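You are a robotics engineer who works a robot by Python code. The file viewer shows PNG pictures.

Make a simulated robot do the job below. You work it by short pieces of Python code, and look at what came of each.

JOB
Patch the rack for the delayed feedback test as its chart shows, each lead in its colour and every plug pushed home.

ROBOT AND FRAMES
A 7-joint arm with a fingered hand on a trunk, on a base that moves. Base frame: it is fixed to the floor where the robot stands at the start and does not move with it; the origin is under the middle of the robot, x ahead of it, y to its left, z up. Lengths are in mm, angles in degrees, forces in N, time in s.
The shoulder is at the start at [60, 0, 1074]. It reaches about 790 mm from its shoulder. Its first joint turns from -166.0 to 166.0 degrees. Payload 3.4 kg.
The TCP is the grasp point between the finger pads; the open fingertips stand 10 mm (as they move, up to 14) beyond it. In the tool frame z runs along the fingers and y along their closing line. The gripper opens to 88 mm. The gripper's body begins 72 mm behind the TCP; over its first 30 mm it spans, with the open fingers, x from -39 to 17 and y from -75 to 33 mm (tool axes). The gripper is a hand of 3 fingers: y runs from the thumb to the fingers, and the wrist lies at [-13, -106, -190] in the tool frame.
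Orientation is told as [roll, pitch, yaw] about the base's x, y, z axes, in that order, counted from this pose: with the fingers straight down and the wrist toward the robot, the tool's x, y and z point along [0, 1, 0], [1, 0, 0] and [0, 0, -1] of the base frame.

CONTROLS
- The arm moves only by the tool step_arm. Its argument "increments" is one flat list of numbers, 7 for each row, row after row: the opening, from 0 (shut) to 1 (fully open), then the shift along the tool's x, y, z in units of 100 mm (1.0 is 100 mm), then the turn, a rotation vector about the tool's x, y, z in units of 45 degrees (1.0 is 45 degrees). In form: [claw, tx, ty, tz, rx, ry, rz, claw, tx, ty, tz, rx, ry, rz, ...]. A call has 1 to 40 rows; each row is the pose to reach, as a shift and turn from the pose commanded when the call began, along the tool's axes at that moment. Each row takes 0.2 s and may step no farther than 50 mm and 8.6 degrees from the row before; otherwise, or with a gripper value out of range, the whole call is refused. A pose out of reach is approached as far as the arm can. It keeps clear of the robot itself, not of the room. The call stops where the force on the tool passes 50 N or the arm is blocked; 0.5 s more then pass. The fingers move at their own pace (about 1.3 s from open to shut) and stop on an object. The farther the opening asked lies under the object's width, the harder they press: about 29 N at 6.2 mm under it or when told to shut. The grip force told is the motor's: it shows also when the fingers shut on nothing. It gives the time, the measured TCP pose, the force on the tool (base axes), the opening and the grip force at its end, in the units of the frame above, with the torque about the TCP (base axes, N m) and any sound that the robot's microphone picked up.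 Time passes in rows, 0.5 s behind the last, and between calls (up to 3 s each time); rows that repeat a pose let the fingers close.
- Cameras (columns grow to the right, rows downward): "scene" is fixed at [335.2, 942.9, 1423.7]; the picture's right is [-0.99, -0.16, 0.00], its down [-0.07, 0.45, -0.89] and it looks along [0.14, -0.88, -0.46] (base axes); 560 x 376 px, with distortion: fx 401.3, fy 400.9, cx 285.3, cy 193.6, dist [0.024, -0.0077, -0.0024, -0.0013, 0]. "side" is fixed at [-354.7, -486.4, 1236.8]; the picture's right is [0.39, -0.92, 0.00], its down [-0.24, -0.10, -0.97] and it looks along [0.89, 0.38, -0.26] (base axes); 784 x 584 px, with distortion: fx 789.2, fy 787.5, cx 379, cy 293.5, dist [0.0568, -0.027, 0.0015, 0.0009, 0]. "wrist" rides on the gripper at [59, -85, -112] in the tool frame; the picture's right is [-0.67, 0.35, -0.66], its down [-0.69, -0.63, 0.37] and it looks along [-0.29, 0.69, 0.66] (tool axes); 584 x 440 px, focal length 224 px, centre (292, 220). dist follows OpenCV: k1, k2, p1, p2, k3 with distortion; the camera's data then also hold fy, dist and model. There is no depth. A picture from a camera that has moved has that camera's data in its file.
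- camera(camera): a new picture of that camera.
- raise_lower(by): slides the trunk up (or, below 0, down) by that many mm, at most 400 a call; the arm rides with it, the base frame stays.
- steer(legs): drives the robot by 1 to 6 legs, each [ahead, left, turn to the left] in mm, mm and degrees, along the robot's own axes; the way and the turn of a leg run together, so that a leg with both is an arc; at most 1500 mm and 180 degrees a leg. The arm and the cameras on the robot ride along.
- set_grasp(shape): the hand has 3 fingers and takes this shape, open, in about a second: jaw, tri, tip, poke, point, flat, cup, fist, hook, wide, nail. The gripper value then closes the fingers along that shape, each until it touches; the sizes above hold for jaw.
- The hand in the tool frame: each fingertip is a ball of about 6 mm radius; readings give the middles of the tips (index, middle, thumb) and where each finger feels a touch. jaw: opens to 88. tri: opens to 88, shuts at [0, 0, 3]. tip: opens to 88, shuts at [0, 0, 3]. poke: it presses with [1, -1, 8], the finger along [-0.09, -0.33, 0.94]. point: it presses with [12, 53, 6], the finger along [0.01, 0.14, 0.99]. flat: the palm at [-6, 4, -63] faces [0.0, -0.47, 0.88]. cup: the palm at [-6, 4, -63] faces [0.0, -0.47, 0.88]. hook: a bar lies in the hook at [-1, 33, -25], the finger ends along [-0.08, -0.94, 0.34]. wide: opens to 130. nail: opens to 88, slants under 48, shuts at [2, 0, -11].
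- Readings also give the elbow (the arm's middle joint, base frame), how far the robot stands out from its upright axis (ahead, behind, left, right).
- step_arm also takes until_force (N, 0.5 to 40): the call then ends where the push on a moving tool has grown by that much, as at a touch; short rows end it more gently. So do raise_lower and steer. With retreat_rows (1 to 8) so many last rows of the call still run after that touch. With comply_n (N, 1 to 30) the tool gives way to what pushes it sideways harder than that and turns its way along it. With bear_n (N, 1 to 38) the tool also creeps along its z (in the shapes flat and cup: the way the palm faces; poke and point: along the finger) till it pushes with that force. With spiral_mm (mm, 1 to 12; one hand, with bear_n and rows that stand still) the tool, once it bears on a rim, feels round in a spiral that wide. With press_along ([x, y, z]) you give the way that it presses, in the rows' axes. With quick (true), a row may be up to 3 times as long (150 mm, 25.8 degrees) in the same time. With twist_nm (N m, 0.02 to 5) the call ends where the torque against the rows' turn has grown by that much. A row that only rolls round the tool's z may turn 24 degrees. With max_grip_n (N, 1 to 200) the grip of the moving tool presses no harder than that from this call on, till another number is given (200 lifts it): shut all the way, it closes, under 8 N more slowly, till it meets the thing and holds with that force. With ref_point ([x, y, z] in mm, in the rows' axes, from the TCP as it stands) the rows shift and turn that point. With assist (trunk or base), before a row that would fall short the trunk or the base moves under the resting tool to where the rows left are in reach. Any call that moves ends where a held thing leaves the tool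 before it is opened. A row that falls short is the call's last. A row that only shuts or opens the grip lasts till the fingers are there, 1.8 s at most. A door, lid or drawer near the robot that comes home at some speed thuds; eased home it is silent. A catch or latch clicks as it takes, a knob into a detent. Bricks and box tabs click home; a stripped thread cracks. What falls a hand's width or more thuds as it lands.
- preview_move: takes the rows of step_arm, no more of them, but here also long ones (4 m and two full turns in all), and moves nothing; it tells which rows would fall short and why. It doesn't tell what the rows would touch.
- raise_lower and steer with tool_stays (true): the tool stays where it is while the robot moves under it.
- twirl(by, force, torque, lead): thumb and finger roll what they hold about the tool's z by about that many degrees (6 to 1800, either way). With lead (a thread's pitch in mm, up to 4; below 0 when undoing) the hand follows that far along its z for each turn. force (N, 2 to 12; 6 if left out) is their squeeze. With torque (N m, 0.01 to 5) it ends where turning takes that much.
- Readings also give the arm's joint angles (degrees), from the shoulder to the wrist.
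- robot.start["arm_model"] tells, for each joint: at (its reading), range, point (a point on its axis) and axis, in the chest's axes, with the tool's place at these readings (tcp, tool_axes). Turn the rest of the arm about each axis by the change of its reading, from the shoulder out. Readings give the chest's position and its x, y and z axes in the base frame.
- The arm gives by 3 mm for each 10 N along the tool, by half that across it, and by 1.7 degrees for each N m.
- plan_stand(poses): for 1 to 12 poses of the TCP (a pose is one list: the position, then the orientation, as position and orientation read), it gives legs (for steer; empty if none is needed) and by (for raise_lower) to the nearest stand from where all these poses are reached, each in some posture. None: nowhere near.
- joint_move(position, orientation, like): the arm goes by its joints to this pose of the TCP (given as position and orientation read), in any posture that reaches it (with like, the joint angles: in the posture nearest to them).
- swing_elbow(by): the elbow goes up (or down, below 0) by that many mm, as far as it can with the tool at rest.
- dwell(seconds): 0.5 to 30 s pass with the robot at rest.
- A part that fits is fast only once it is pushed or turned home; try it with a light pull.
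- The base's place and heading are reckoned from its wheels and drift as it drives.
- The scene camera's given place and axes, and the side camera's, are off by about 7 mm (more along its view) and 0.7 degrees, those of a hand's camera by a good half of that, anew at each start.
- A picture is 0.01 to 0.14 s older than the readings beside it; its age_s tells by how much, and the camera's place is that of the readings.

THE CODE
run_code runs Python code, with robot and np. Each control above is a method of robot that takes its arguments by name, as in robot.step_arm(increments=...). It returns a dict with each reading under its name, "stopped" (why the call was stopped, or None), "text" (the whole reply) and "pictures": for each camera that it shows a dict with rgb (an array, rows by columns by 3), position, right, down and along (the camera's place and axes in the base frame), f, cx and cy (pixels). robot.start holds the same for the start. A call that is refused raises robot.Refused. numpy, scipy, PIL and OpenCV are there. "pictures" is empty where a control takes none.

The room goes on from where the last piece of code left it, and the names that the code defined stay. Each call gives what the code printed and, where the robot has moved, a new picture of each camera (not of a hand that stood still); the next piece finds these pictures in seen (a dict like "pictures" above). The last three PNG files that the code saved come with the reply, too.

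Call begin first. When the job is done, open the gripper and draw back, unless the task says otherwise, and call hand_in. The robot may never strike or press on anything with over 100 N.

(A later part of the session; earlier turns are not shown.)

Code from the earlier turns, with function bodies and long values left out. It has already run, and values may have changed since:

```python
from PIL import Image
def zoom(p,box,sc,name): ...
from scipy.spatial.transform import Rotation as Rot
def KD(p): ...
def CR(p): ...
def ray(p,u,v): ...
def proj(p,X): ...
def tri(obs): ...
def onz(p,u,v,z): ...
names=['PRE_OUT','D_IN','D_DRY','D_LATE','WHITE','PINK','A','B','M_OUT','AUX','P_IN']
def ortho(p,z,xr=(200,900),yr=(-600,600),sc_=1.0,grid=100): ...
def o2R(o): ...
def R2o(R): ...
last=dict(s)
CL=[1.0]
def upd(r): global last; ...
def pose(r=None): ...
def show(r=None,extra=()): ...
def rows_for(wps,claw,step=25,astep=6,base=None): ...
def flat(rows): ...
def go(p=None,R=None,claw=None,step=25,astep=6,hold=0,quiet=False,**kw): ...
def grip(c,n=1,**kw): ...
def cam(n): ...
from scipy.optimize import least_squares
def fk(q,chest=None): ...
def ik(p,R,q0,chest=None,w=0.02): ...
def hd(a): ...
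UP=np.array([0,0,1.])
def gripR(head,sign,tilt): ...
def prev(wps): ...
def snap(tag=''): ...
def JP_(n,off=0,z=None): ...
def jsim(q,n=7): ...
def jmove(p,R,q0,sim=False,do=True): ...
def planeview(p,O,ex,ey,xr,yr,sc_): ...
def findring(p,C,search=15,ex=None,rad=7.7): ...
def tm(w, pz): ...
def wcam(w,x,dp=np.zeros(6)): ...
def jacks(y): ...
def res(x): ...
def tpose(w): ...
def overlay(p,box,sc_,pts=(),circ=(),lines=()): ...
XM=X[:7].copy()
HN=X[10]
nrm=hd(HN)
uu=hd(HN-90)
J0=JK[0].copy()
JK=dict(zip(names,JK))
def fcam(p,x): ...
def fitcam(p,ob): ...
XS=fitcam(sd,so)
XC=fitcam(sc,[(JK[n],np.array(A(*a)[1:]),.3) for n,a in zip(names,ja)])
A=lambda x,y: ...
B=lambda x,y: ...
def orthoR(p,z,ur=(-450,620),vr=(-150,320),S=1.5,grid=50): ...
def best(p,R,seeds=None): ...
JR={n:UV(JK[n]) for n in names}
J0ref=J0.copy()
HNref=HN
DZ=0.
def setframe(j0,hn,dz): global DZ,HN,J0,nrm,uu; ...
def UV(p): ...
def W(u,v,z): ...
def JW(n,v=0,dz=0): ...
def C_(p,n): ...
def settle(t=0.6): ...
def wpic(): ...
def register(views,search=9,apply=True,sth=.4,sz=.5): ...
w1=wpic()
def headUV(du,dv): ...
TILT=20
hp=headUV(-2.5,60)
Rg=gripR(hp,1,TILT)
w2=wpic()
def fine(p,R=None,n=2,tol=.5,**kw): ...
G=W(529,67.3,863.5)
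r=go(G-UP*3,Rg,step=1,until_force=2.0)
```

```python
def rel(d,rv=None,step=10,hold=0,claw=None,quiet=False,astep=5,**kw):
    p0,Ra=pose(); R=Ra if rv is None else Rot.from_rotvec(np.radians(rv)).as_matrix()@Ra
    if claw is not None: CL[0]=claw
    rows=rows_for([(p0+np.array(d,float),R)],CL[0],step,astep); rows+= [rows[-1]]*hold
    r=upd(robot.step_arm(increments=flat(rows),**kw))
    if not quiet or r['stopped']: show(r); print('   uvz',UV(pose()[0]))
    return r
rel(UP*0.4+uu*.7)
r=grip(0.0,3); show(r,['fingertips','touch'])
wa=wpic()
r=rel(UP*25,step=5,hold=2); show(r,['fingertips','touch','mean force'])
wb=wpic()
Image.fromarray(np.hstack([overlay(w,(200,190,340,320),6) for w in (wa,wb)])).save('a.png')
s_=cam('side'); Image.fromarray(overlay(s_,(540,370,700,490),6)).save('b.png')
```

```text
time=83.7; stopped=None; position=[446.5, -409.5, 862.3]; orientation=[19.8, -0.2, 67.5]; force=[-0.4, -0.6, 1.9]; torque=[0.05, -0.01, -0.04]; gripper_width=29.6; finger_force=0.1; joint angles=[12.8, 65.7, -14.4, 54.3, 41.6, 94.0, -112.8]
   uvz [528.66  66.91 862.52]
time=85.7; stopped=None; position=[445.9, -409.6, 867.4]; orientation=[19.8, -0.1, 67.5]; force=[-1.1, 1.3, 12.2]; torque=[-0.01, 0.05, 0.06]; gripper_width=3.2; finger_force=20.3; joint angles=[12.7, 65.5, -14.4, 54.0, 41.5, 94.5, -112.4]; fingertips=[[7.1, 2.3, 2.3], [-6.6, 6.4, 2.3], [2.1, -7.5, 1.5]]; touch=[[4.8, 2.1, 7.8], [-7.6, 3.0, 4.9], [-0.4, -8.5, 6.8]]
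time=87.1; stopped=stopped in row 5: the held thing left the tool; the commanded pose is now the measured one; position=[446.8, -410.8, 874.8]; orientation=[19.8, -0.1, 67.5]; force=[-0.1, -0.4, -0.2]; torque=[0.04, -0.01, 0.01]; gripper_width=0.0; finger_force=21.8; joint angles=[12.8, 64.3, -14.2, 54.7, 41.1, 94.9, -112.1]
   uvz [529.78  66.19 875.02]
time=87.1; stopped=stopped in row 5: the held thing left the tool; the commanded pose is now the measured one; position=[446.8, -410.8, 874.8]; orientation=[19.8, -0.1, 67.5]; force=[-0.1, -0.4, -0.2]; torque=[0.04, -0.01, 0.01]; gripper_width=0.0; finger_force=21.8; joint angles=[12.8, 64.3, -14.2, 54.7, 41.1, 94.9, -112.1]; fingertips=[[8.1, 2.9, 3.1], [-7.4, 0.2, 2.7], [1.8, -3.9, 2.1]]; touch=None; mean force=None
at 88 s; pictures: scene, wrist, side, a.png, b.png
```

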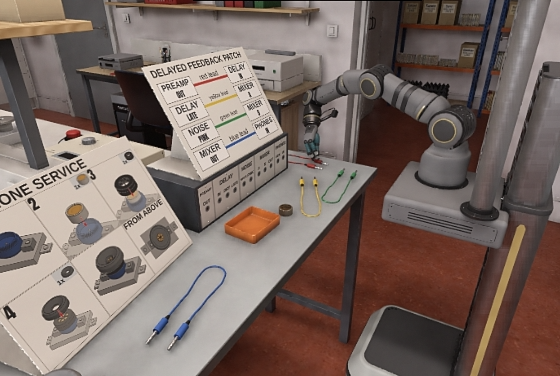

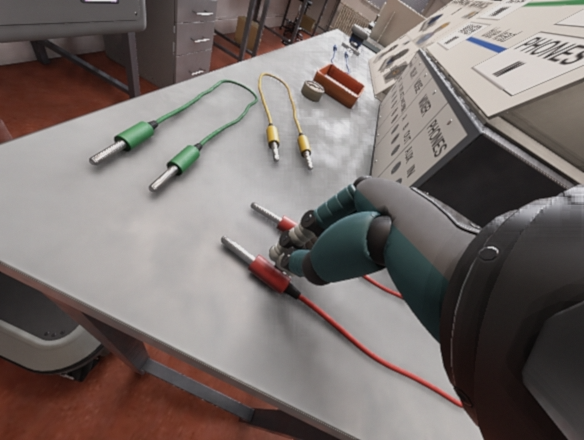

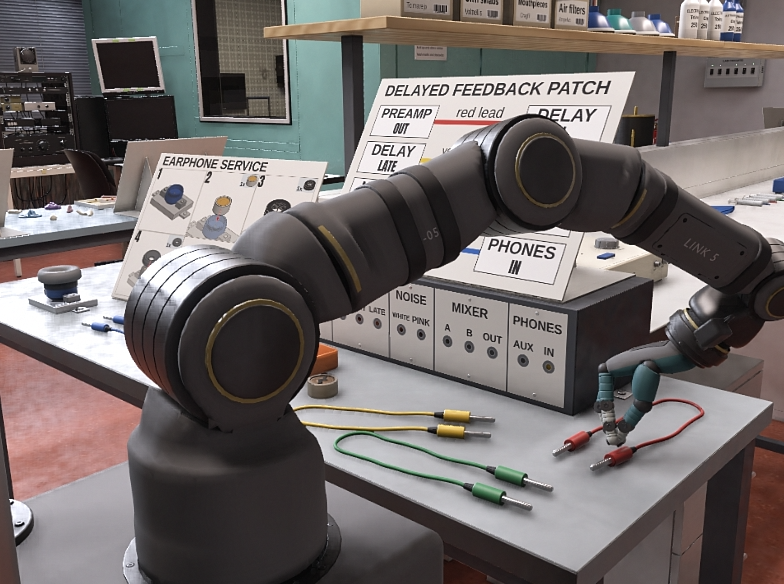

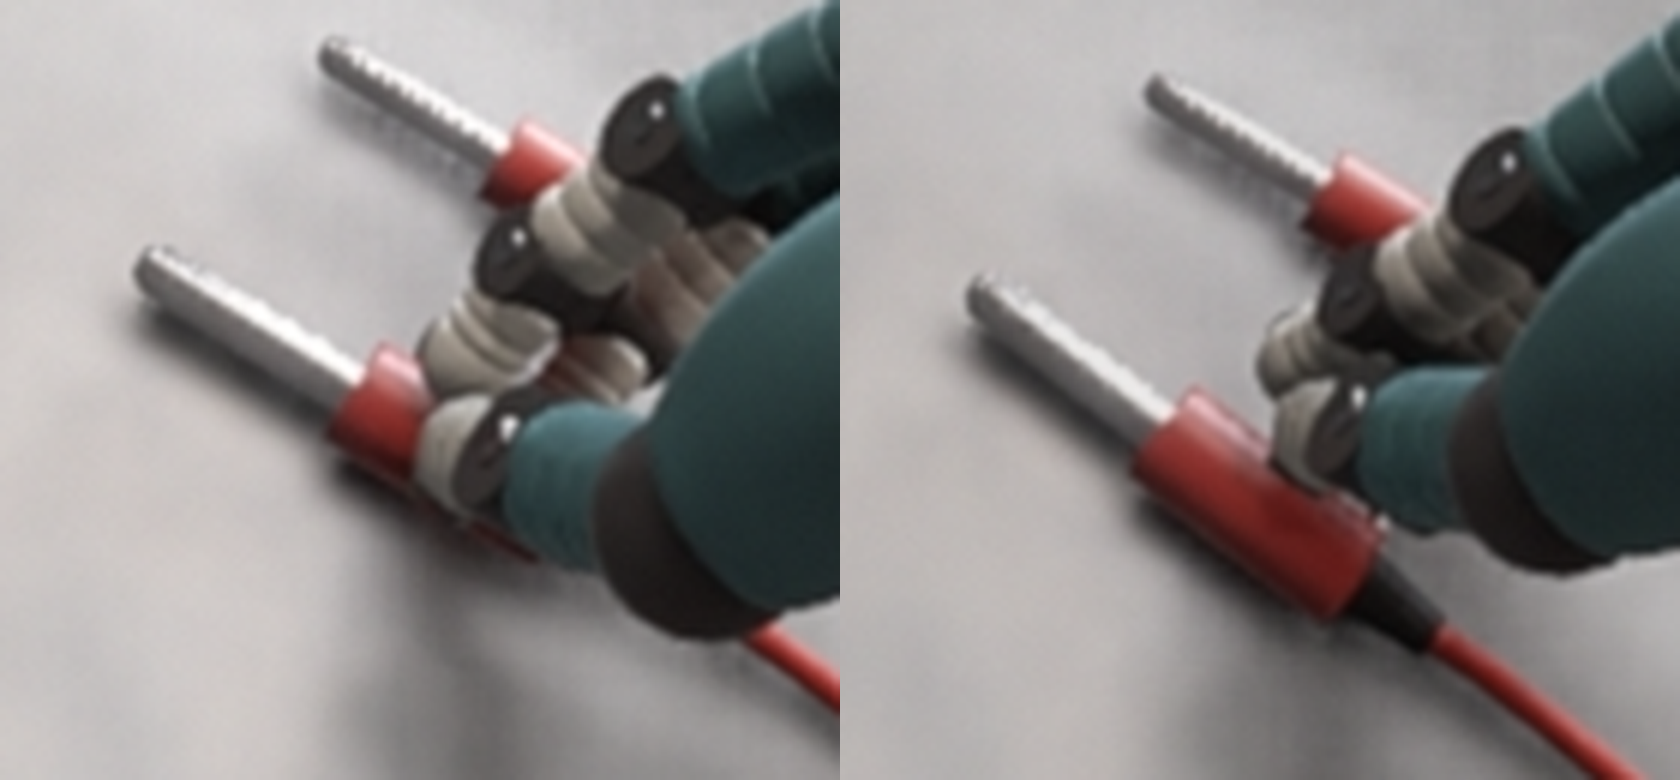

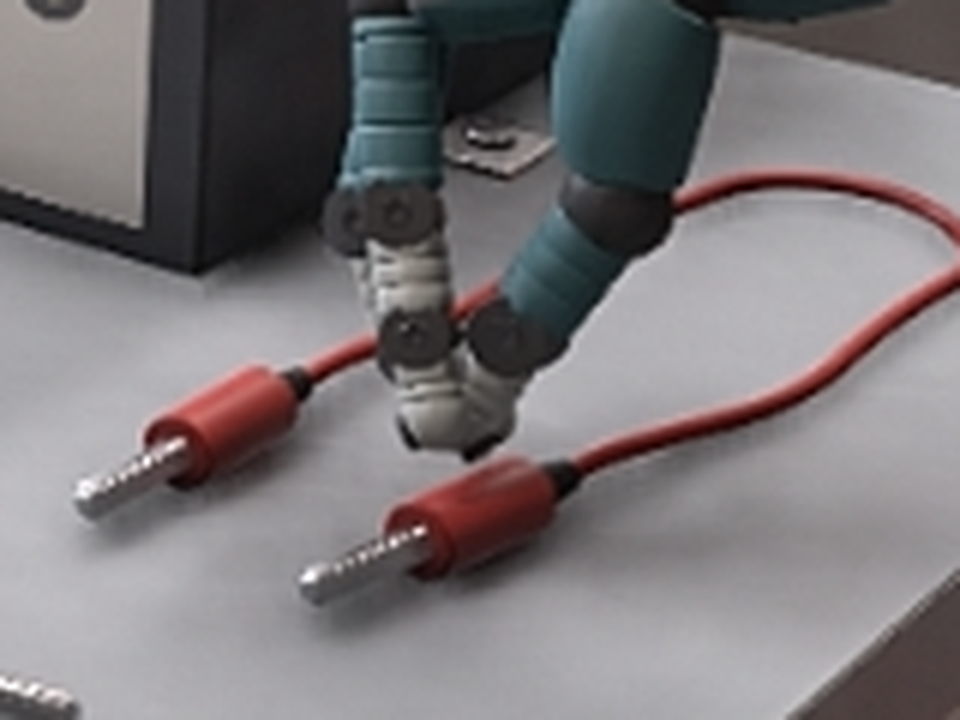

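```python
rel(UP*60,claw=0.3,step=20)
Rv=gripR(180,1,0)
go(np.array([230,-470,1020.]),Rv)
ims=[];imw=[]
for sh in ['jaw','tip','nail']:
    upd(robot.set_grasp(shape=sh))
    for c in (0.3,0.15):
        r=grip(c,2); print(sh,r['gripper_width'],r['fingertips'])
        p=C_(cam('side'),'side'); cc=proj(p,pose()[0]).astype(int)
        tp,R=pose()
        ims.append(overlay(p,(cc[0]-65,cc[1]-100,cc[0]+65,cc[1]+30),5,pts=[(tp+R@np.array(t),(255,0,0)) for t in r['fingertips']]))
Image.fromarray(np.vstack([np.hstack(ims[0::2]),np.hstack(ims[1::2])])).save('a.png')
```

```text
time=88.9; stopped=None; position=[446.5, -410.0, 935.2]; orientation=[19.7, 0.0, 67.4]; force=[-0.9, -0.1, -0.6]; torque=[-0.01, -0.01, 0.01]; gripper_width=25.5; finger_force=0.1; joint angles=[12.9, 57.7, -13.9, 54.8, 40.1, 100.1, -108.6]
   uvz [529.13  66.74 935.42]
time=91.5; stopped=None; position=[229.8, -470.8, 1020.4]; orientation=[0.1, 0.0, 90.0]; force=[-0.1, 0.0, -0.2]; torque=[0.01, 0.02, -0.02]; gripper_width=25.6; finger_force=0.1; joint angles=[27.3, 22.7, -21.5, 93.4, 20.5, 100.9, -162.3]
jaw 23.8 [[4.7, 18.2, 3.2], [-9.3, 19.0, 3.6], [-0.2, -18.1, 2.1]]
jaw 13.0 [[5.2, 12.3, 2.3], [-8.7, 13.6, 3.8], [0.4, -13.1, 2.0]]
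tip 26.6 [[-0.8, 18.4, 3.2], [-8.2, -3.0, -39.7], [-0.3, -20.4, 3.0]]
tip 10.9 [[0.7, 8.3, 1.7], [-8.2, -3.0, -39.7], [0.5, -9.6, 2.1]]
nail 26.7 [[2.4, 19.3, -10.6], [-8.0, -3.2, -38.9], [0.7, -20.2, -12.4]]
nail 13.3 [[3.5, 10.4, -11.5], [-7.2, -2.8, -40.1], [2.9, -11.8, -12.3]]
at 103 s; pictures: scene, wrist, side, a.png
```

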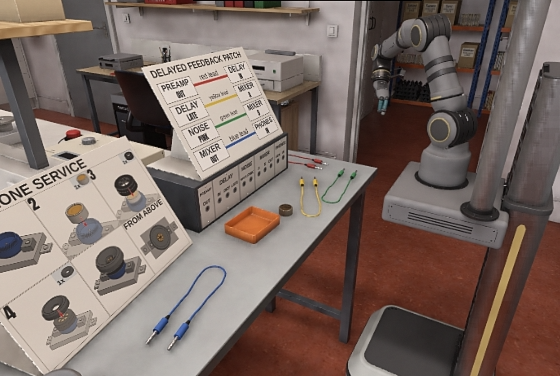

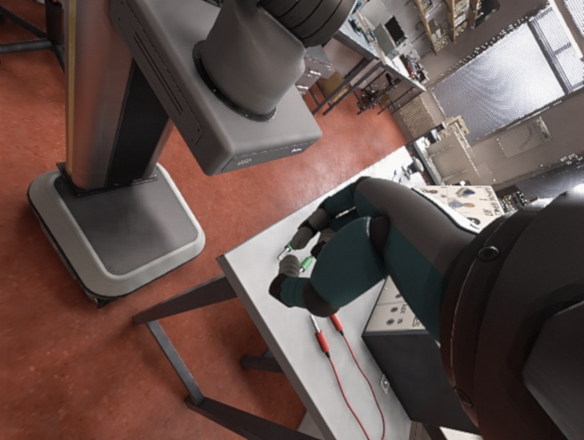

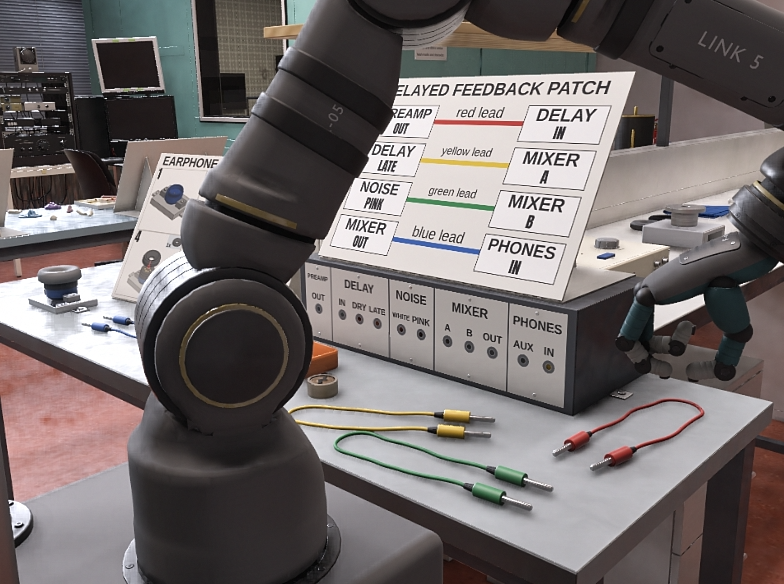

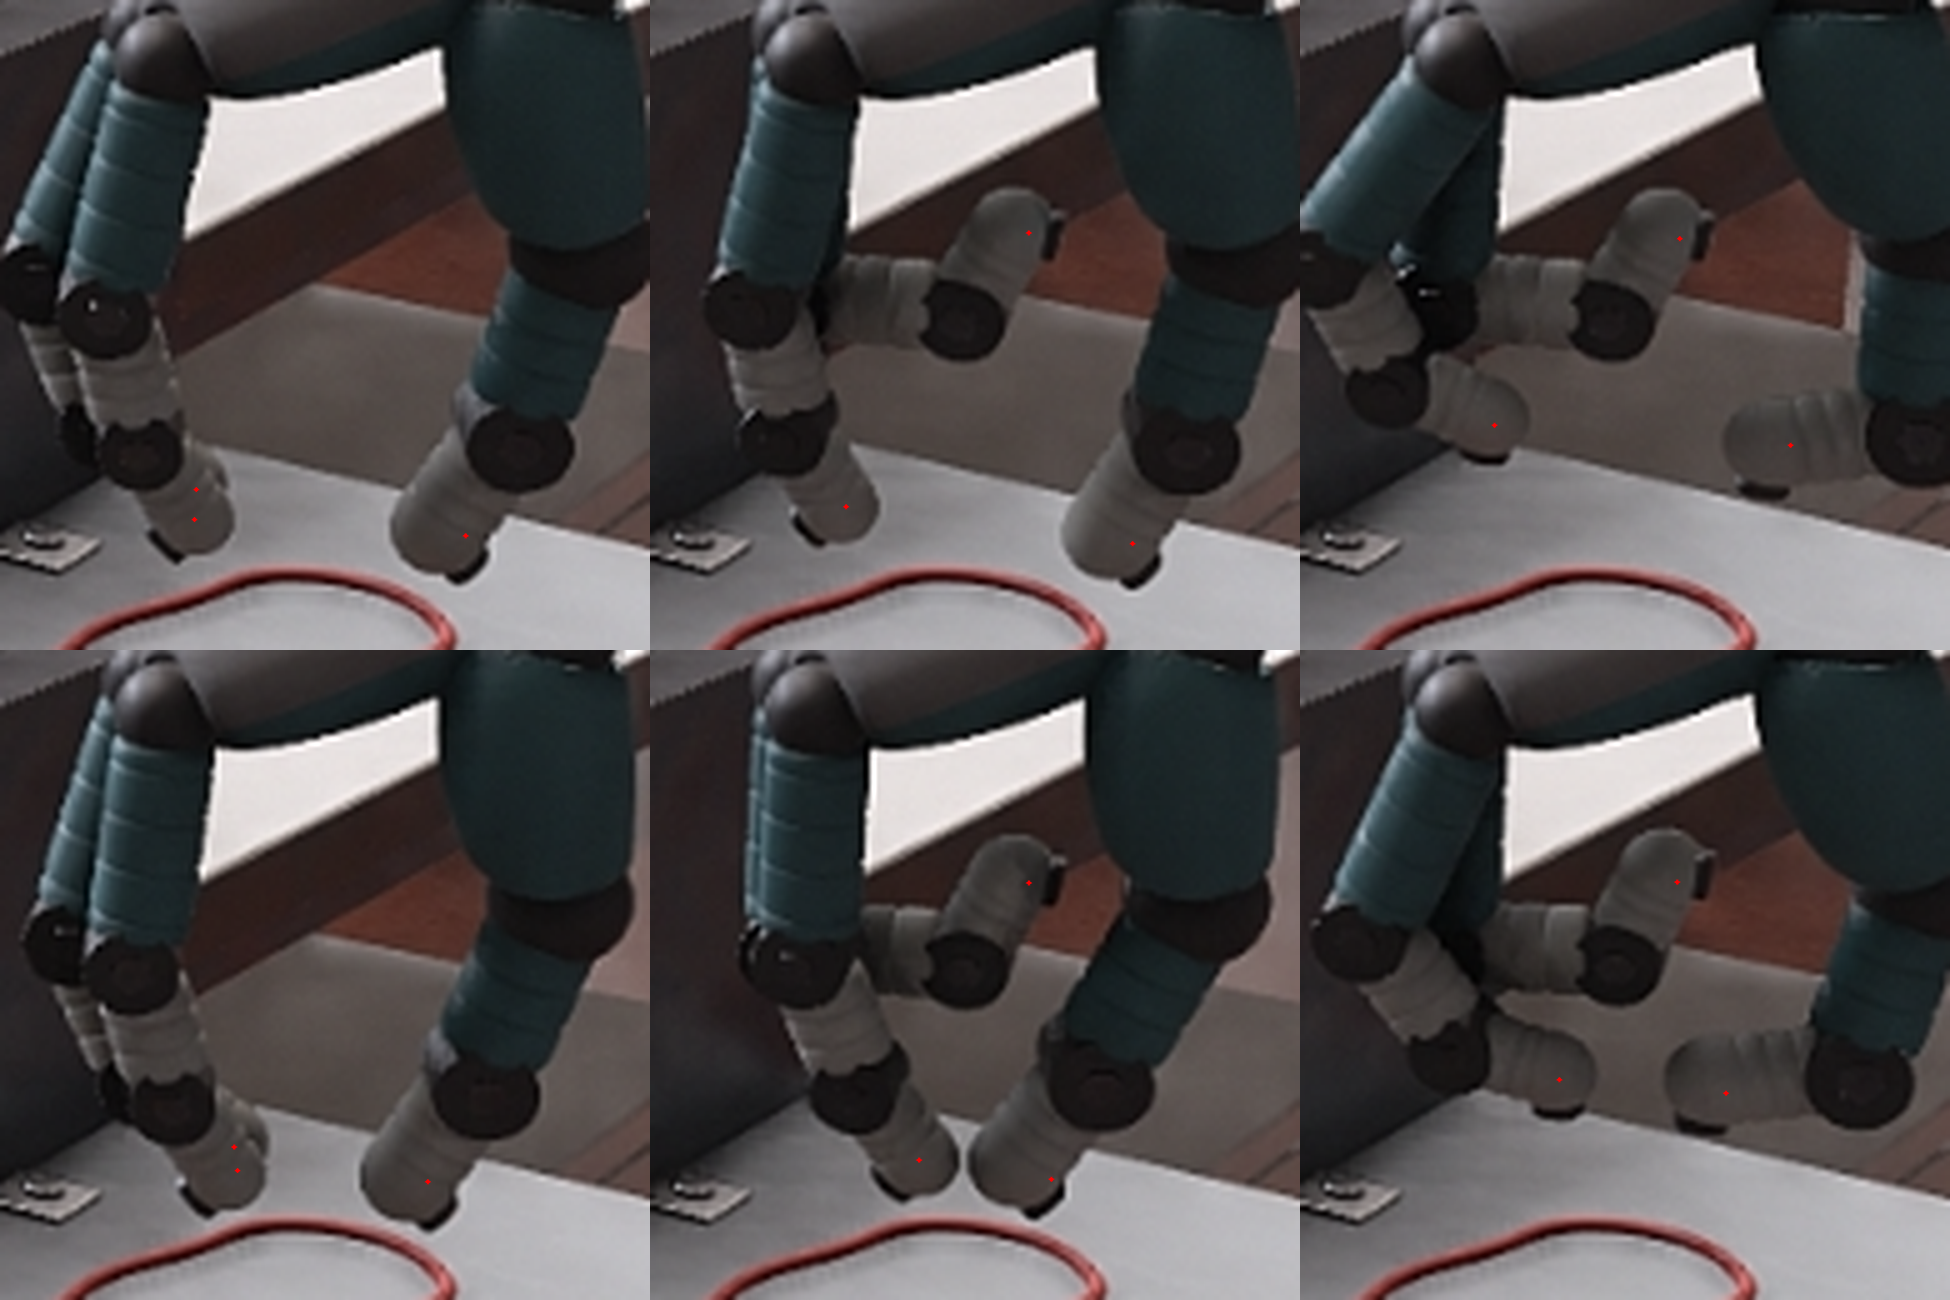

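```python
upd(robot.set_grasp(shape='tip')); CL[0]=0.33
go(W(529,68,980),Rg)
go(W(529,80,915),Rg,step=15); settle(); w2=wpic()
s_=C_(cam('side'),'side')
Image.fromarray(np.hstack([orthoR(w2,858,(470,570),(20,130),7,10),orthoR(s_,858,(470,570),(20,130),7,10)])).save('a.png')
print(last['fingertips'], UV(last['elbow']))
```

```text
time=106.4; stopped=None; position=[444.7, -408.8, 980.0]; orientation=[20.0, 0.0, 67.8]; force=[-1.0, 0.3, 0.0]; torque=[-0.02, 0.02, -0.04]; gripper_width=29.1; finger_force=0.1; joint angles=[13.5, 54.0, -12.7, 52.5, 38.9, 104.9, -105.0]
time=107.9; stopped=None; position=[433.6, -406.6, 913.7]; orientation=[19.9, 0.0, 67.8]; force=[-0.1, -0.5, -0.1]; torque=[-0.01, -0.02, 0.03]; gripper_width=29.1; finger_force=0.2; joint angles=[12.2, 56.5, -14.6, 61.2, 39.7, 96.3, -112.2]
[[-0.6, 20.0, 3.1], [-6.2, -3.0, -38.6], [0.0, -21.1, 2.0]] [ 513.17  273.33 1195.72]
at 109 s; pictures: scene, wrist, side, a.png
```

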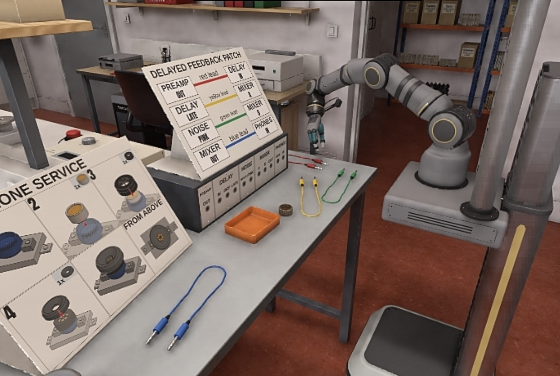

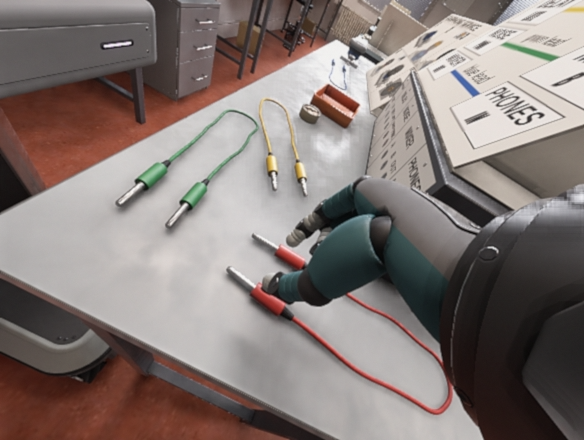

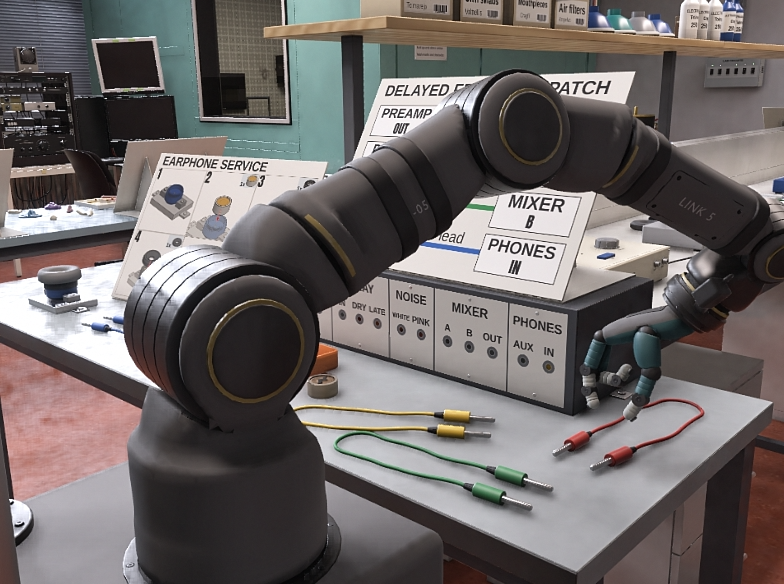

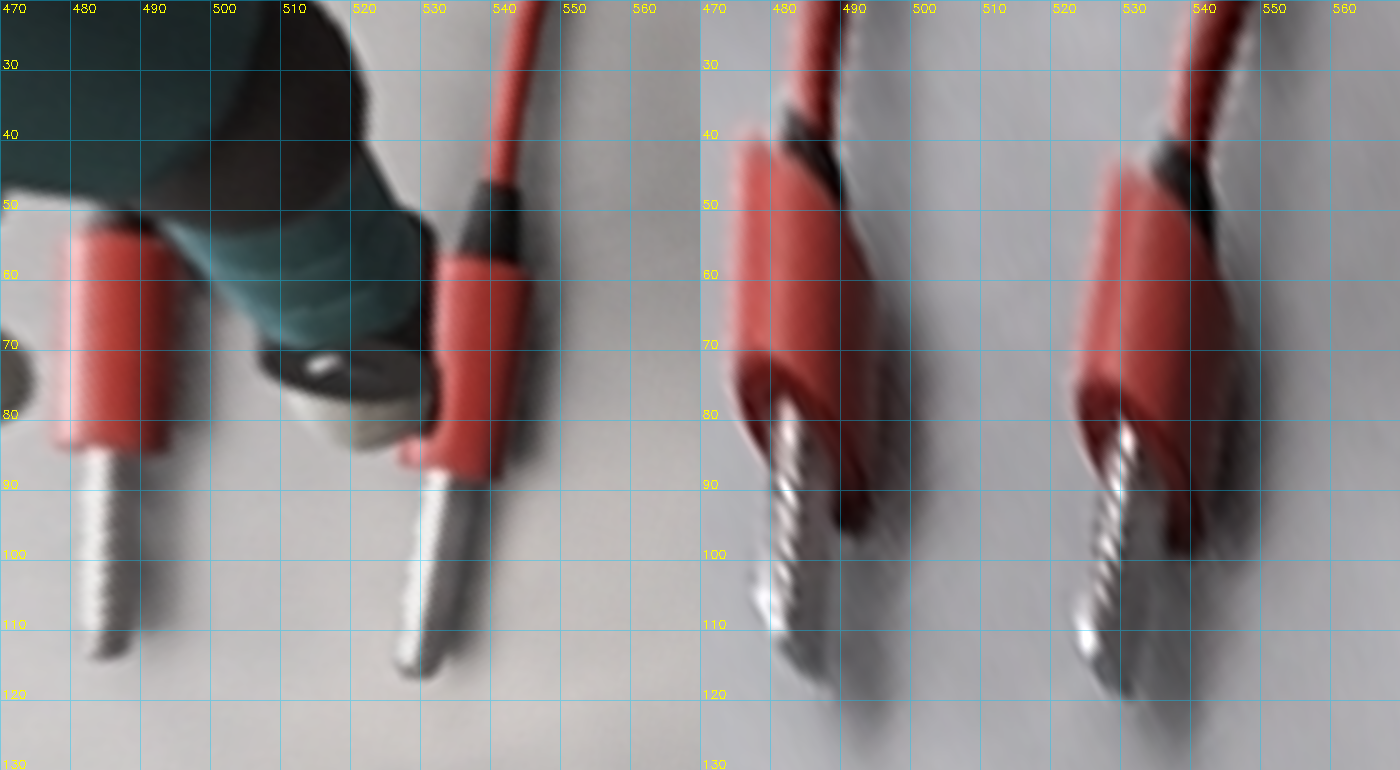

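```python
def plugpose(front,tip,back=17):
    f=np.array(front,float); d=np.array(tip,float)-f; d/=np.linalg.norm(d)
    g=f-d*back; return g,headUV(*d)
g,hp=plugpose((534.2,87.3),(529.8,117)); Rg=gripR(hp,1,TILT); G=W(*g,860)
go(G+UP*12,Rg,step=10,hold=2); print(UV(pose()[0]),g)
r=rel(-UP*15,step=1,until_force=2.0); print(r.get('touch'))
rel(-UP*0.3,hold=1)
r=grip(0.0,2,max_grip_n=6); show(r,['fingertips','touch']); print(UV(pose()[0]))
wa=wpic()
r=settle(2); show(r,['fingertips','touch']); print(UV(pose()[0]))
wb=wpic()
Image.fromarray(np.hstack([overlay(w,(200,190,340,320),6) for w in (wa,wb)])).save('a.png')
s_=cam('side'); Image.fromarray(overlay(s_,(540,370,700,490),6)).save('b.png')
```

```text
time=110.0; stopped=None; position=[440.0, -415.0, 872.4]; orientation=[20.1, -0.1, 61.3]; force=[0.4, 1.0, -0.3]; torque=[-0.02, 0.0, 0.02]; gripper_width=29.1; finger_force=0.0; joint angles=[14.2, 61.8, -13.8, 59.7, 42.6, 91.1, -109.9]
[536.05  71.14 872.62] [536.69  70.48]
time=113.5; stopped=stopped in row 15: the force on the tool changed by as much as was asked; the commanded pose now lies on the row's line, as far along as the tool got; position=[441.2, -415.4, 859.8]; orientation=[20.1, 0.0, 61.3]; force=[0.7, 0.3, 0.5]; torque=[0.0, 0.0, -0.01]; gripper_width=30.3; finger_force=0.1; joint angles=[14.4, 63.5, -13.4, 58.9, 42.6, 90.2, -110.3]
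   uvz [536.02  69.88 860.02]
[None, None, [-4.7, -22.7, 9.7]]
time=114.0; stopped=None; position=[440.9, -415.4, 859.8]; orientation=[20.0, 0.0, 61.4]; force=[0.1, -0.2, 1.7]; torque=[-0.01, -0.02, 0.0]; gripper_width=30.4; finger_force=0.0; joint angles=[14.4, 63.3, -13.4, 59.2, 42.6, 90.1, -110.4]
   uvz [536.12  70.16 860.02]
time=115.9; stopped=None; position=[440.8, -415.2, 859.6]; orientation=[20.1, 0.1, 61.3]; force=[-0.6, -0.7, 1.5]; torque=[0.02, -0.01, 0.0]; gripper_width=12.9; finger_force=3.3; joint angles=[14.4, 63.4, -13.4, 59.2, 42.6, 90.1, -110.5]; fingertips=[[0.1, 10.7, 3.1], [-7.3, -3.2, -45.9], [0.9, -11.8, 1.9]]; touch=[[-0.6, 6.2, 3.2], None, [-1.0, -7.9, 4.1]]
[535.97  70.32 859.82]
time=117.9; stopped=None; position=[440.8, -415.3, 859.6]; orientation=[20.1, 0.1, 61.3]; force=[-0.1, 0.7, 0.7]; torque=[-0.02, 0.0, -0.01]; gripper_width=13.0; finger_force=2.9; joint angles=[14.4, 63.4, -13.4, 59.2, 42.6, 90.1, -110.5]; fingertips=[[0.1, 10.7, 3.1], [-7.3, -3.2, -45.9], [0.9, -11.8, 1.9]]; touch=[[-0.4, 6.3, 3.2], None, [-1.0, -8.2, 3.8]]
[536.06  70.29 859.82]
at 118 s; pictures: scene, wrist, side, a.png, b.png
```

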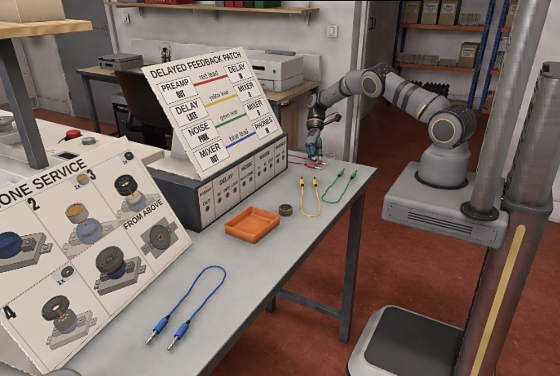

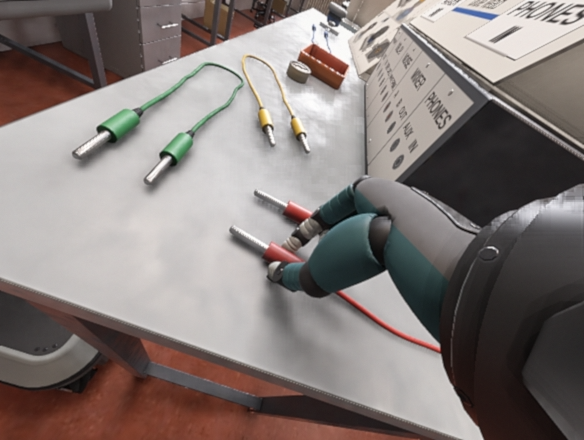

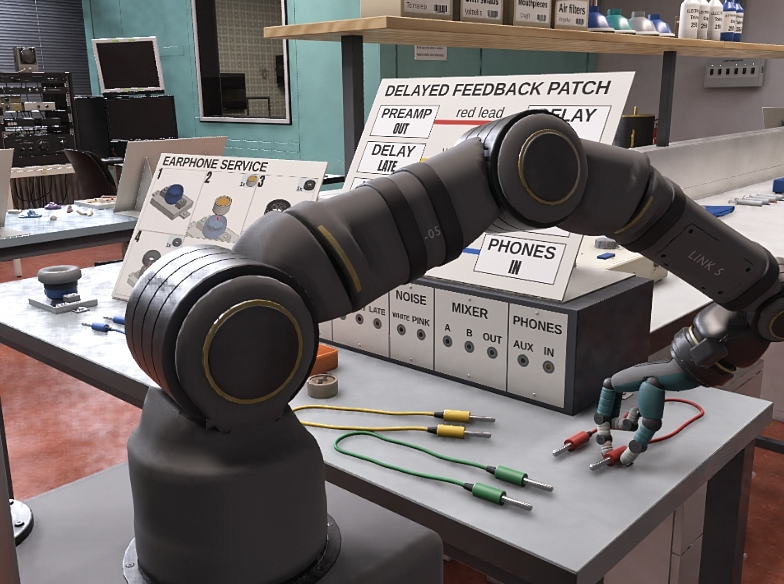

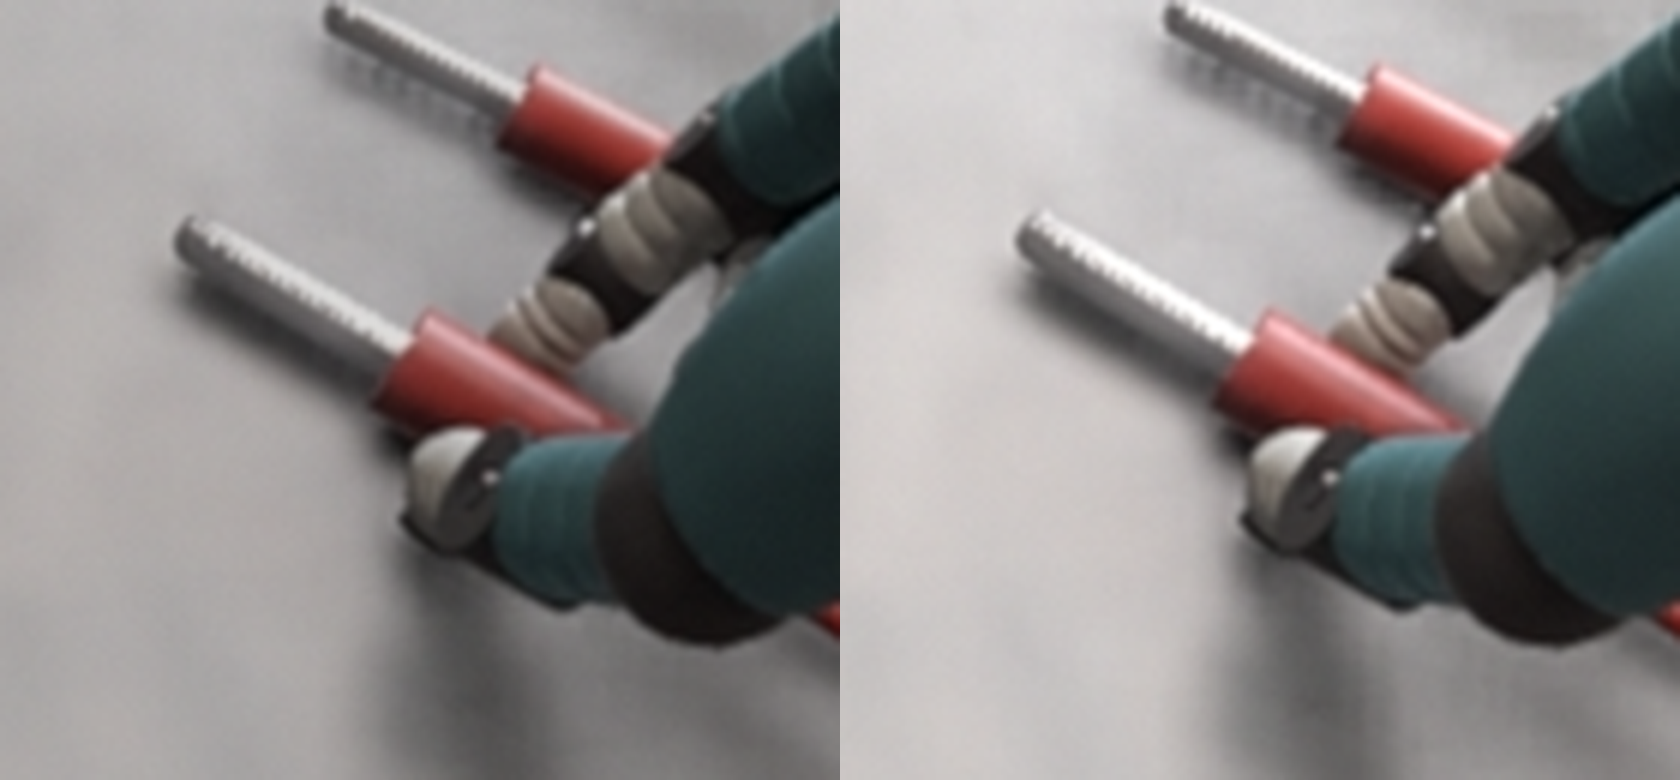

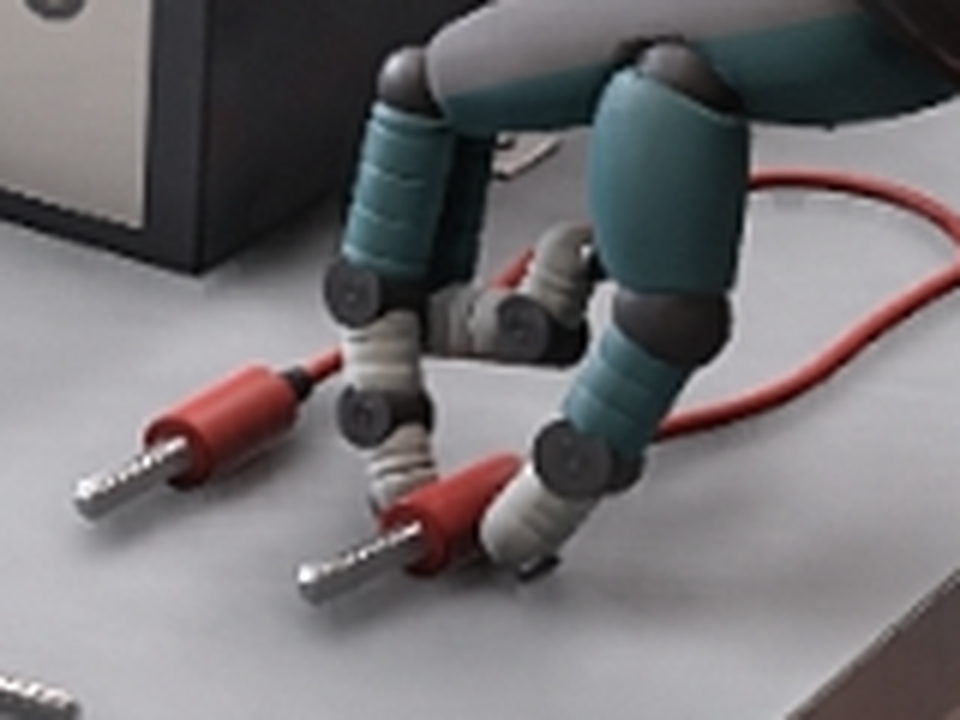

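```python
r=grip(0.0,3,max_grip_n=14); show(r,['fingertips','touch'])
wa=wpic()
r=rel(UP*30,step=5,hold=1); show(r,['fingertips','touch'])
wb=wpic()
r=settle(5); show(r,['fingertips','touch'])
wc=wpic()
Image.fromarray(np.hstack([overlay(w,(210,200,320,310),6) for w in (wa,wb,wc)])).save('a.png')
s_=cam('side'); Image.fromarray(overlay(s_,(540,360,700,480),6)).save('b.png')
```

```text
time=118.6; stopped=None; position=[440.8, -415.5, 859.6]; orientation=[20.1, 0.1, 61.3]; force=[0.5, 0.5, 0.9]; torque=[-0.01, -0.01, 0.01]; gripper_width=11.1; finger_force=6.7; joint angles=[14.4, 63.4, -13.4, 59.2, 42.6, 90.1, -110.5]; fingertips=[[-0.4, 9.6, 3.4], [-6.3, -2.2, -47.4], [1.3, -10.9, 2.1]]; touch=[[0.4, 6.9, 3.0], None, [0.5, -6.5, 3.0]]
time=120.3; stopped=None; position=[440.1, -414.3, 889.6]; orientation=[20.1, 0.0, 61.5]; force=[-0.1, 0.6, 0.3]; torque=[0.0, -0.02, -0.04]; gripper_width=10.8; finger_force=6.7; joint angles=[14.4, 59.7, -13.4, 60.0, 41.9, 92.4, -108.9]
   uvz [535.36  71.29 889.82]
time=120.3; stopped=None; position=[440.1, -414.3, 889.6]; orientation=[20.1, 0.0, 61.5]; force=[-0.1, 0.6, 0.3]; torque=[0.0, -0.02, -0.04]; gripper_width=10.8; finger_force=6.7; joint angles=[14.4, 59.7, -13.4, 60.0, 41.9, 92.4, -108.9]; fingertips=[[0.0, 10.9, 3.0], [-7.2, -2.8, -47.8], [1.3, -10.9, 2.1]]; touch=[[-0.5, 7.1, 2.8], None, [0.6, -7.0, 3.5]]
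time=125.3; stopped=None; position=[440.1, -414.8, 889.7]; orientation=[20.1, 0.1, 61.3]; force=[0.1, 0.7, -0.1]; torque=[0.03, 0.01, -0.01]; gripper_width=10.8; finger_force=6.3; joint angles=[14.5, 59.8, -13.4, 59.9, 41.9, 92.5, -108.9]; fingertips=[[0.0, 10.9, 3.0], [-7.2, -2.8, -47.8], [1.3, -10.9, 2.1]]; touch=[[0.3, 7.6, 3.0], None, [1.0, -7.2, 3.1]]
at 125 s; pictures: scene, wrist, side, a.png, b.png
```

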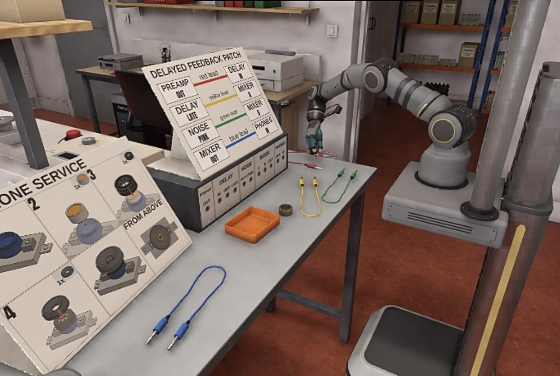

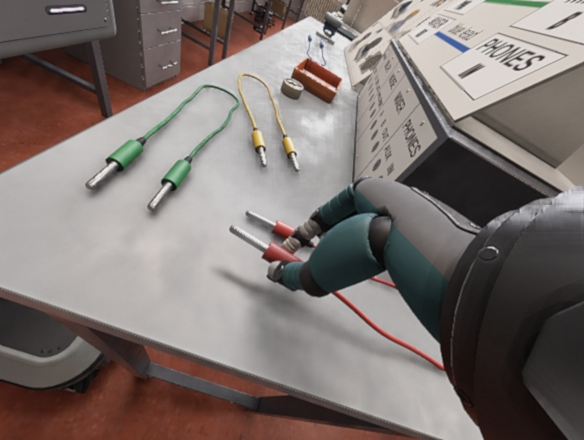

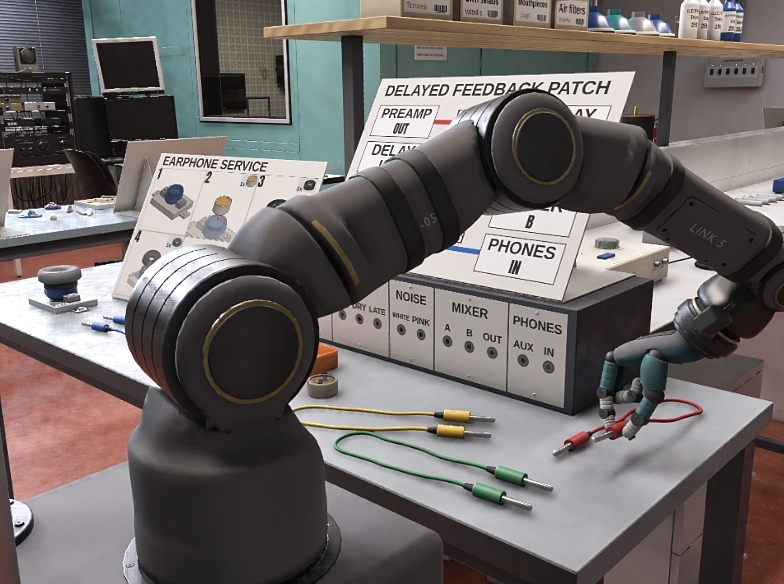

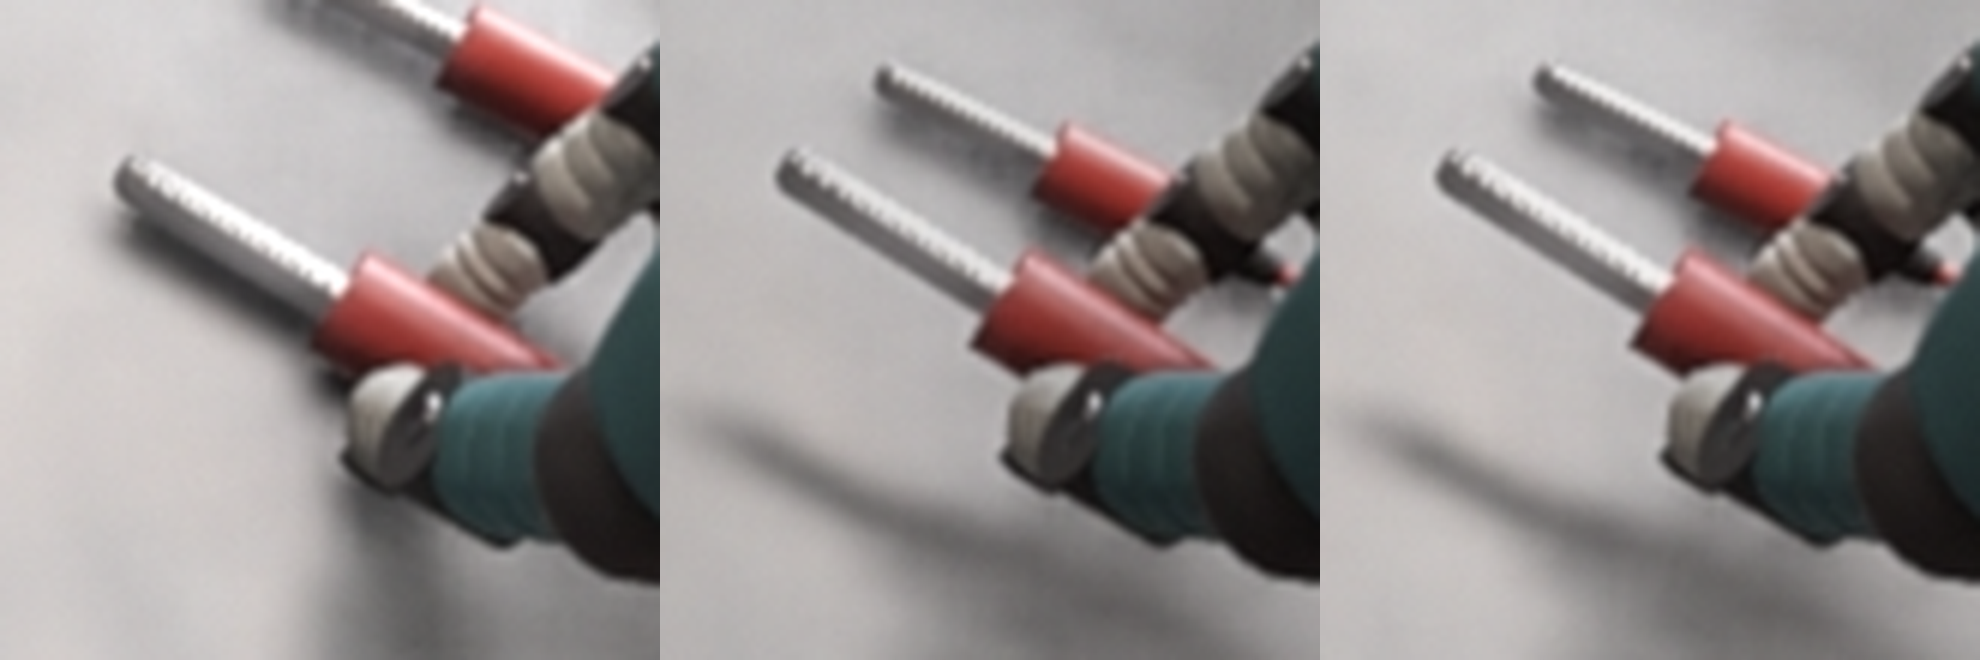

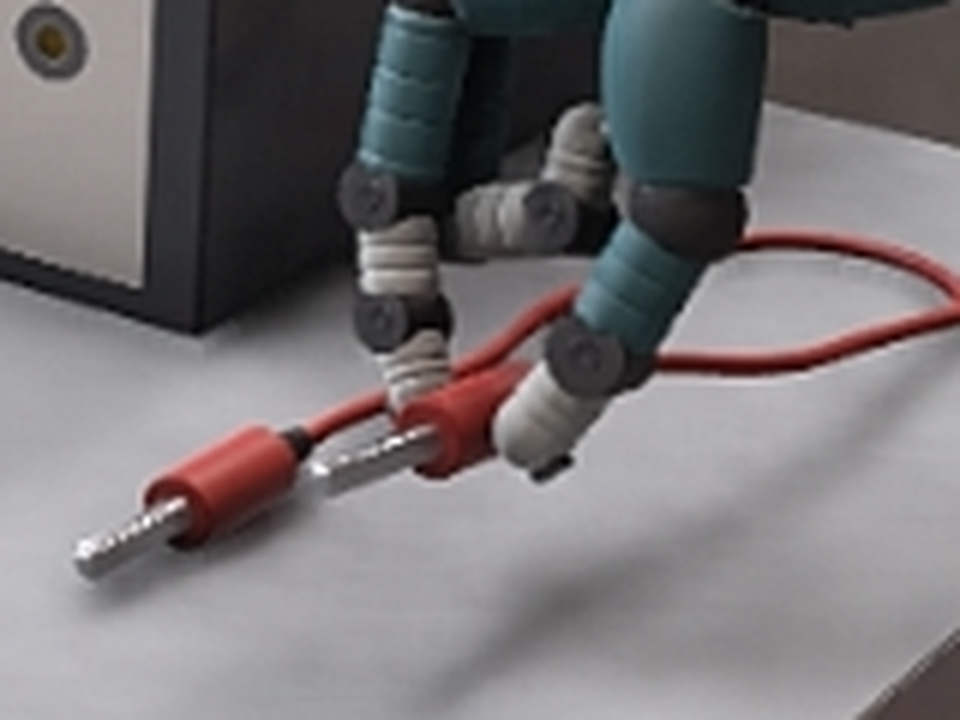

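```python
r=rel(-UP*22,step=5,hold=1)
ws=[wpic()]
for g_ in (22,32):
    r=grip(0.0,3,max_grip_n=g_); r=settle(3); show(r,['fingertips','touch']); ws.append(wpic())
Image.fromarray(np.hstack([overlay(w,(210,200,320,310),6) for w in ws])).save('a.png')
s_=cam('side'); Image.fromarray(overlay(s_,(540,370,700,490),6)).save('b.png')
```

```text
time=126.8; stopped=None; position=[440.7, -413.9, 867.8]; orientation=[20.1, 0.0, 61.3]; force=[0.0, 0.4, 0.3]; torque=[0.02, -0.02, 0.0]; gripper_width=10.8; finger_force=6.3; joint angles=[14.7, 62.3, -12.8, 59.7, 41.9, 90.4, -110.0]
   uvz [534.78  70.86 868.02]
time=130.4; stopped=None; position=[440.7, -413.9, 867.9]; orientation=[20.1, 0.1, 61.3]; force=[0.4, 0.6, 0.6]; torque=[0.05, -0.02, 0.03]; gripper_width=9.0; finger_force=9.8; joint angles=[14.7, 62.2, -12.9, 59.7, 41.9, 90.4, -110.0]; fingertips=[[1.3, 8.7, 2.8], [-6.6, -1.8, -48.8], [1.2, -12.5, 2.5]]; touch=[[0.8, 6.3, 3.1], None, [0.8, -7.8, 4.0]]
time=134.1; stopped=None; position=[440.7, -413.9, 867.9]; orientation=[20.1, 0.1, 61.3]; force=[-0.9, -0.1, 0.0]; torque=[-0.01, 0.01, -0.02]; gripper_width=9.6; finger_force=13.1; joint angles=[14.7, 62.2, -12.9, 59.7, 41.9, 90.4, -110.0]; fingertips=[[1.6, 8.7, 3.5], [-6.6, -1.8, -48.8], [2.7, -10.2, 2.6]]; touch=[[1.3, 6.3, 3.3], None, [0.3, -8.6, 2.7]]
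at 134 s; pictures: scene, wrist, side, a.png, b.png
```

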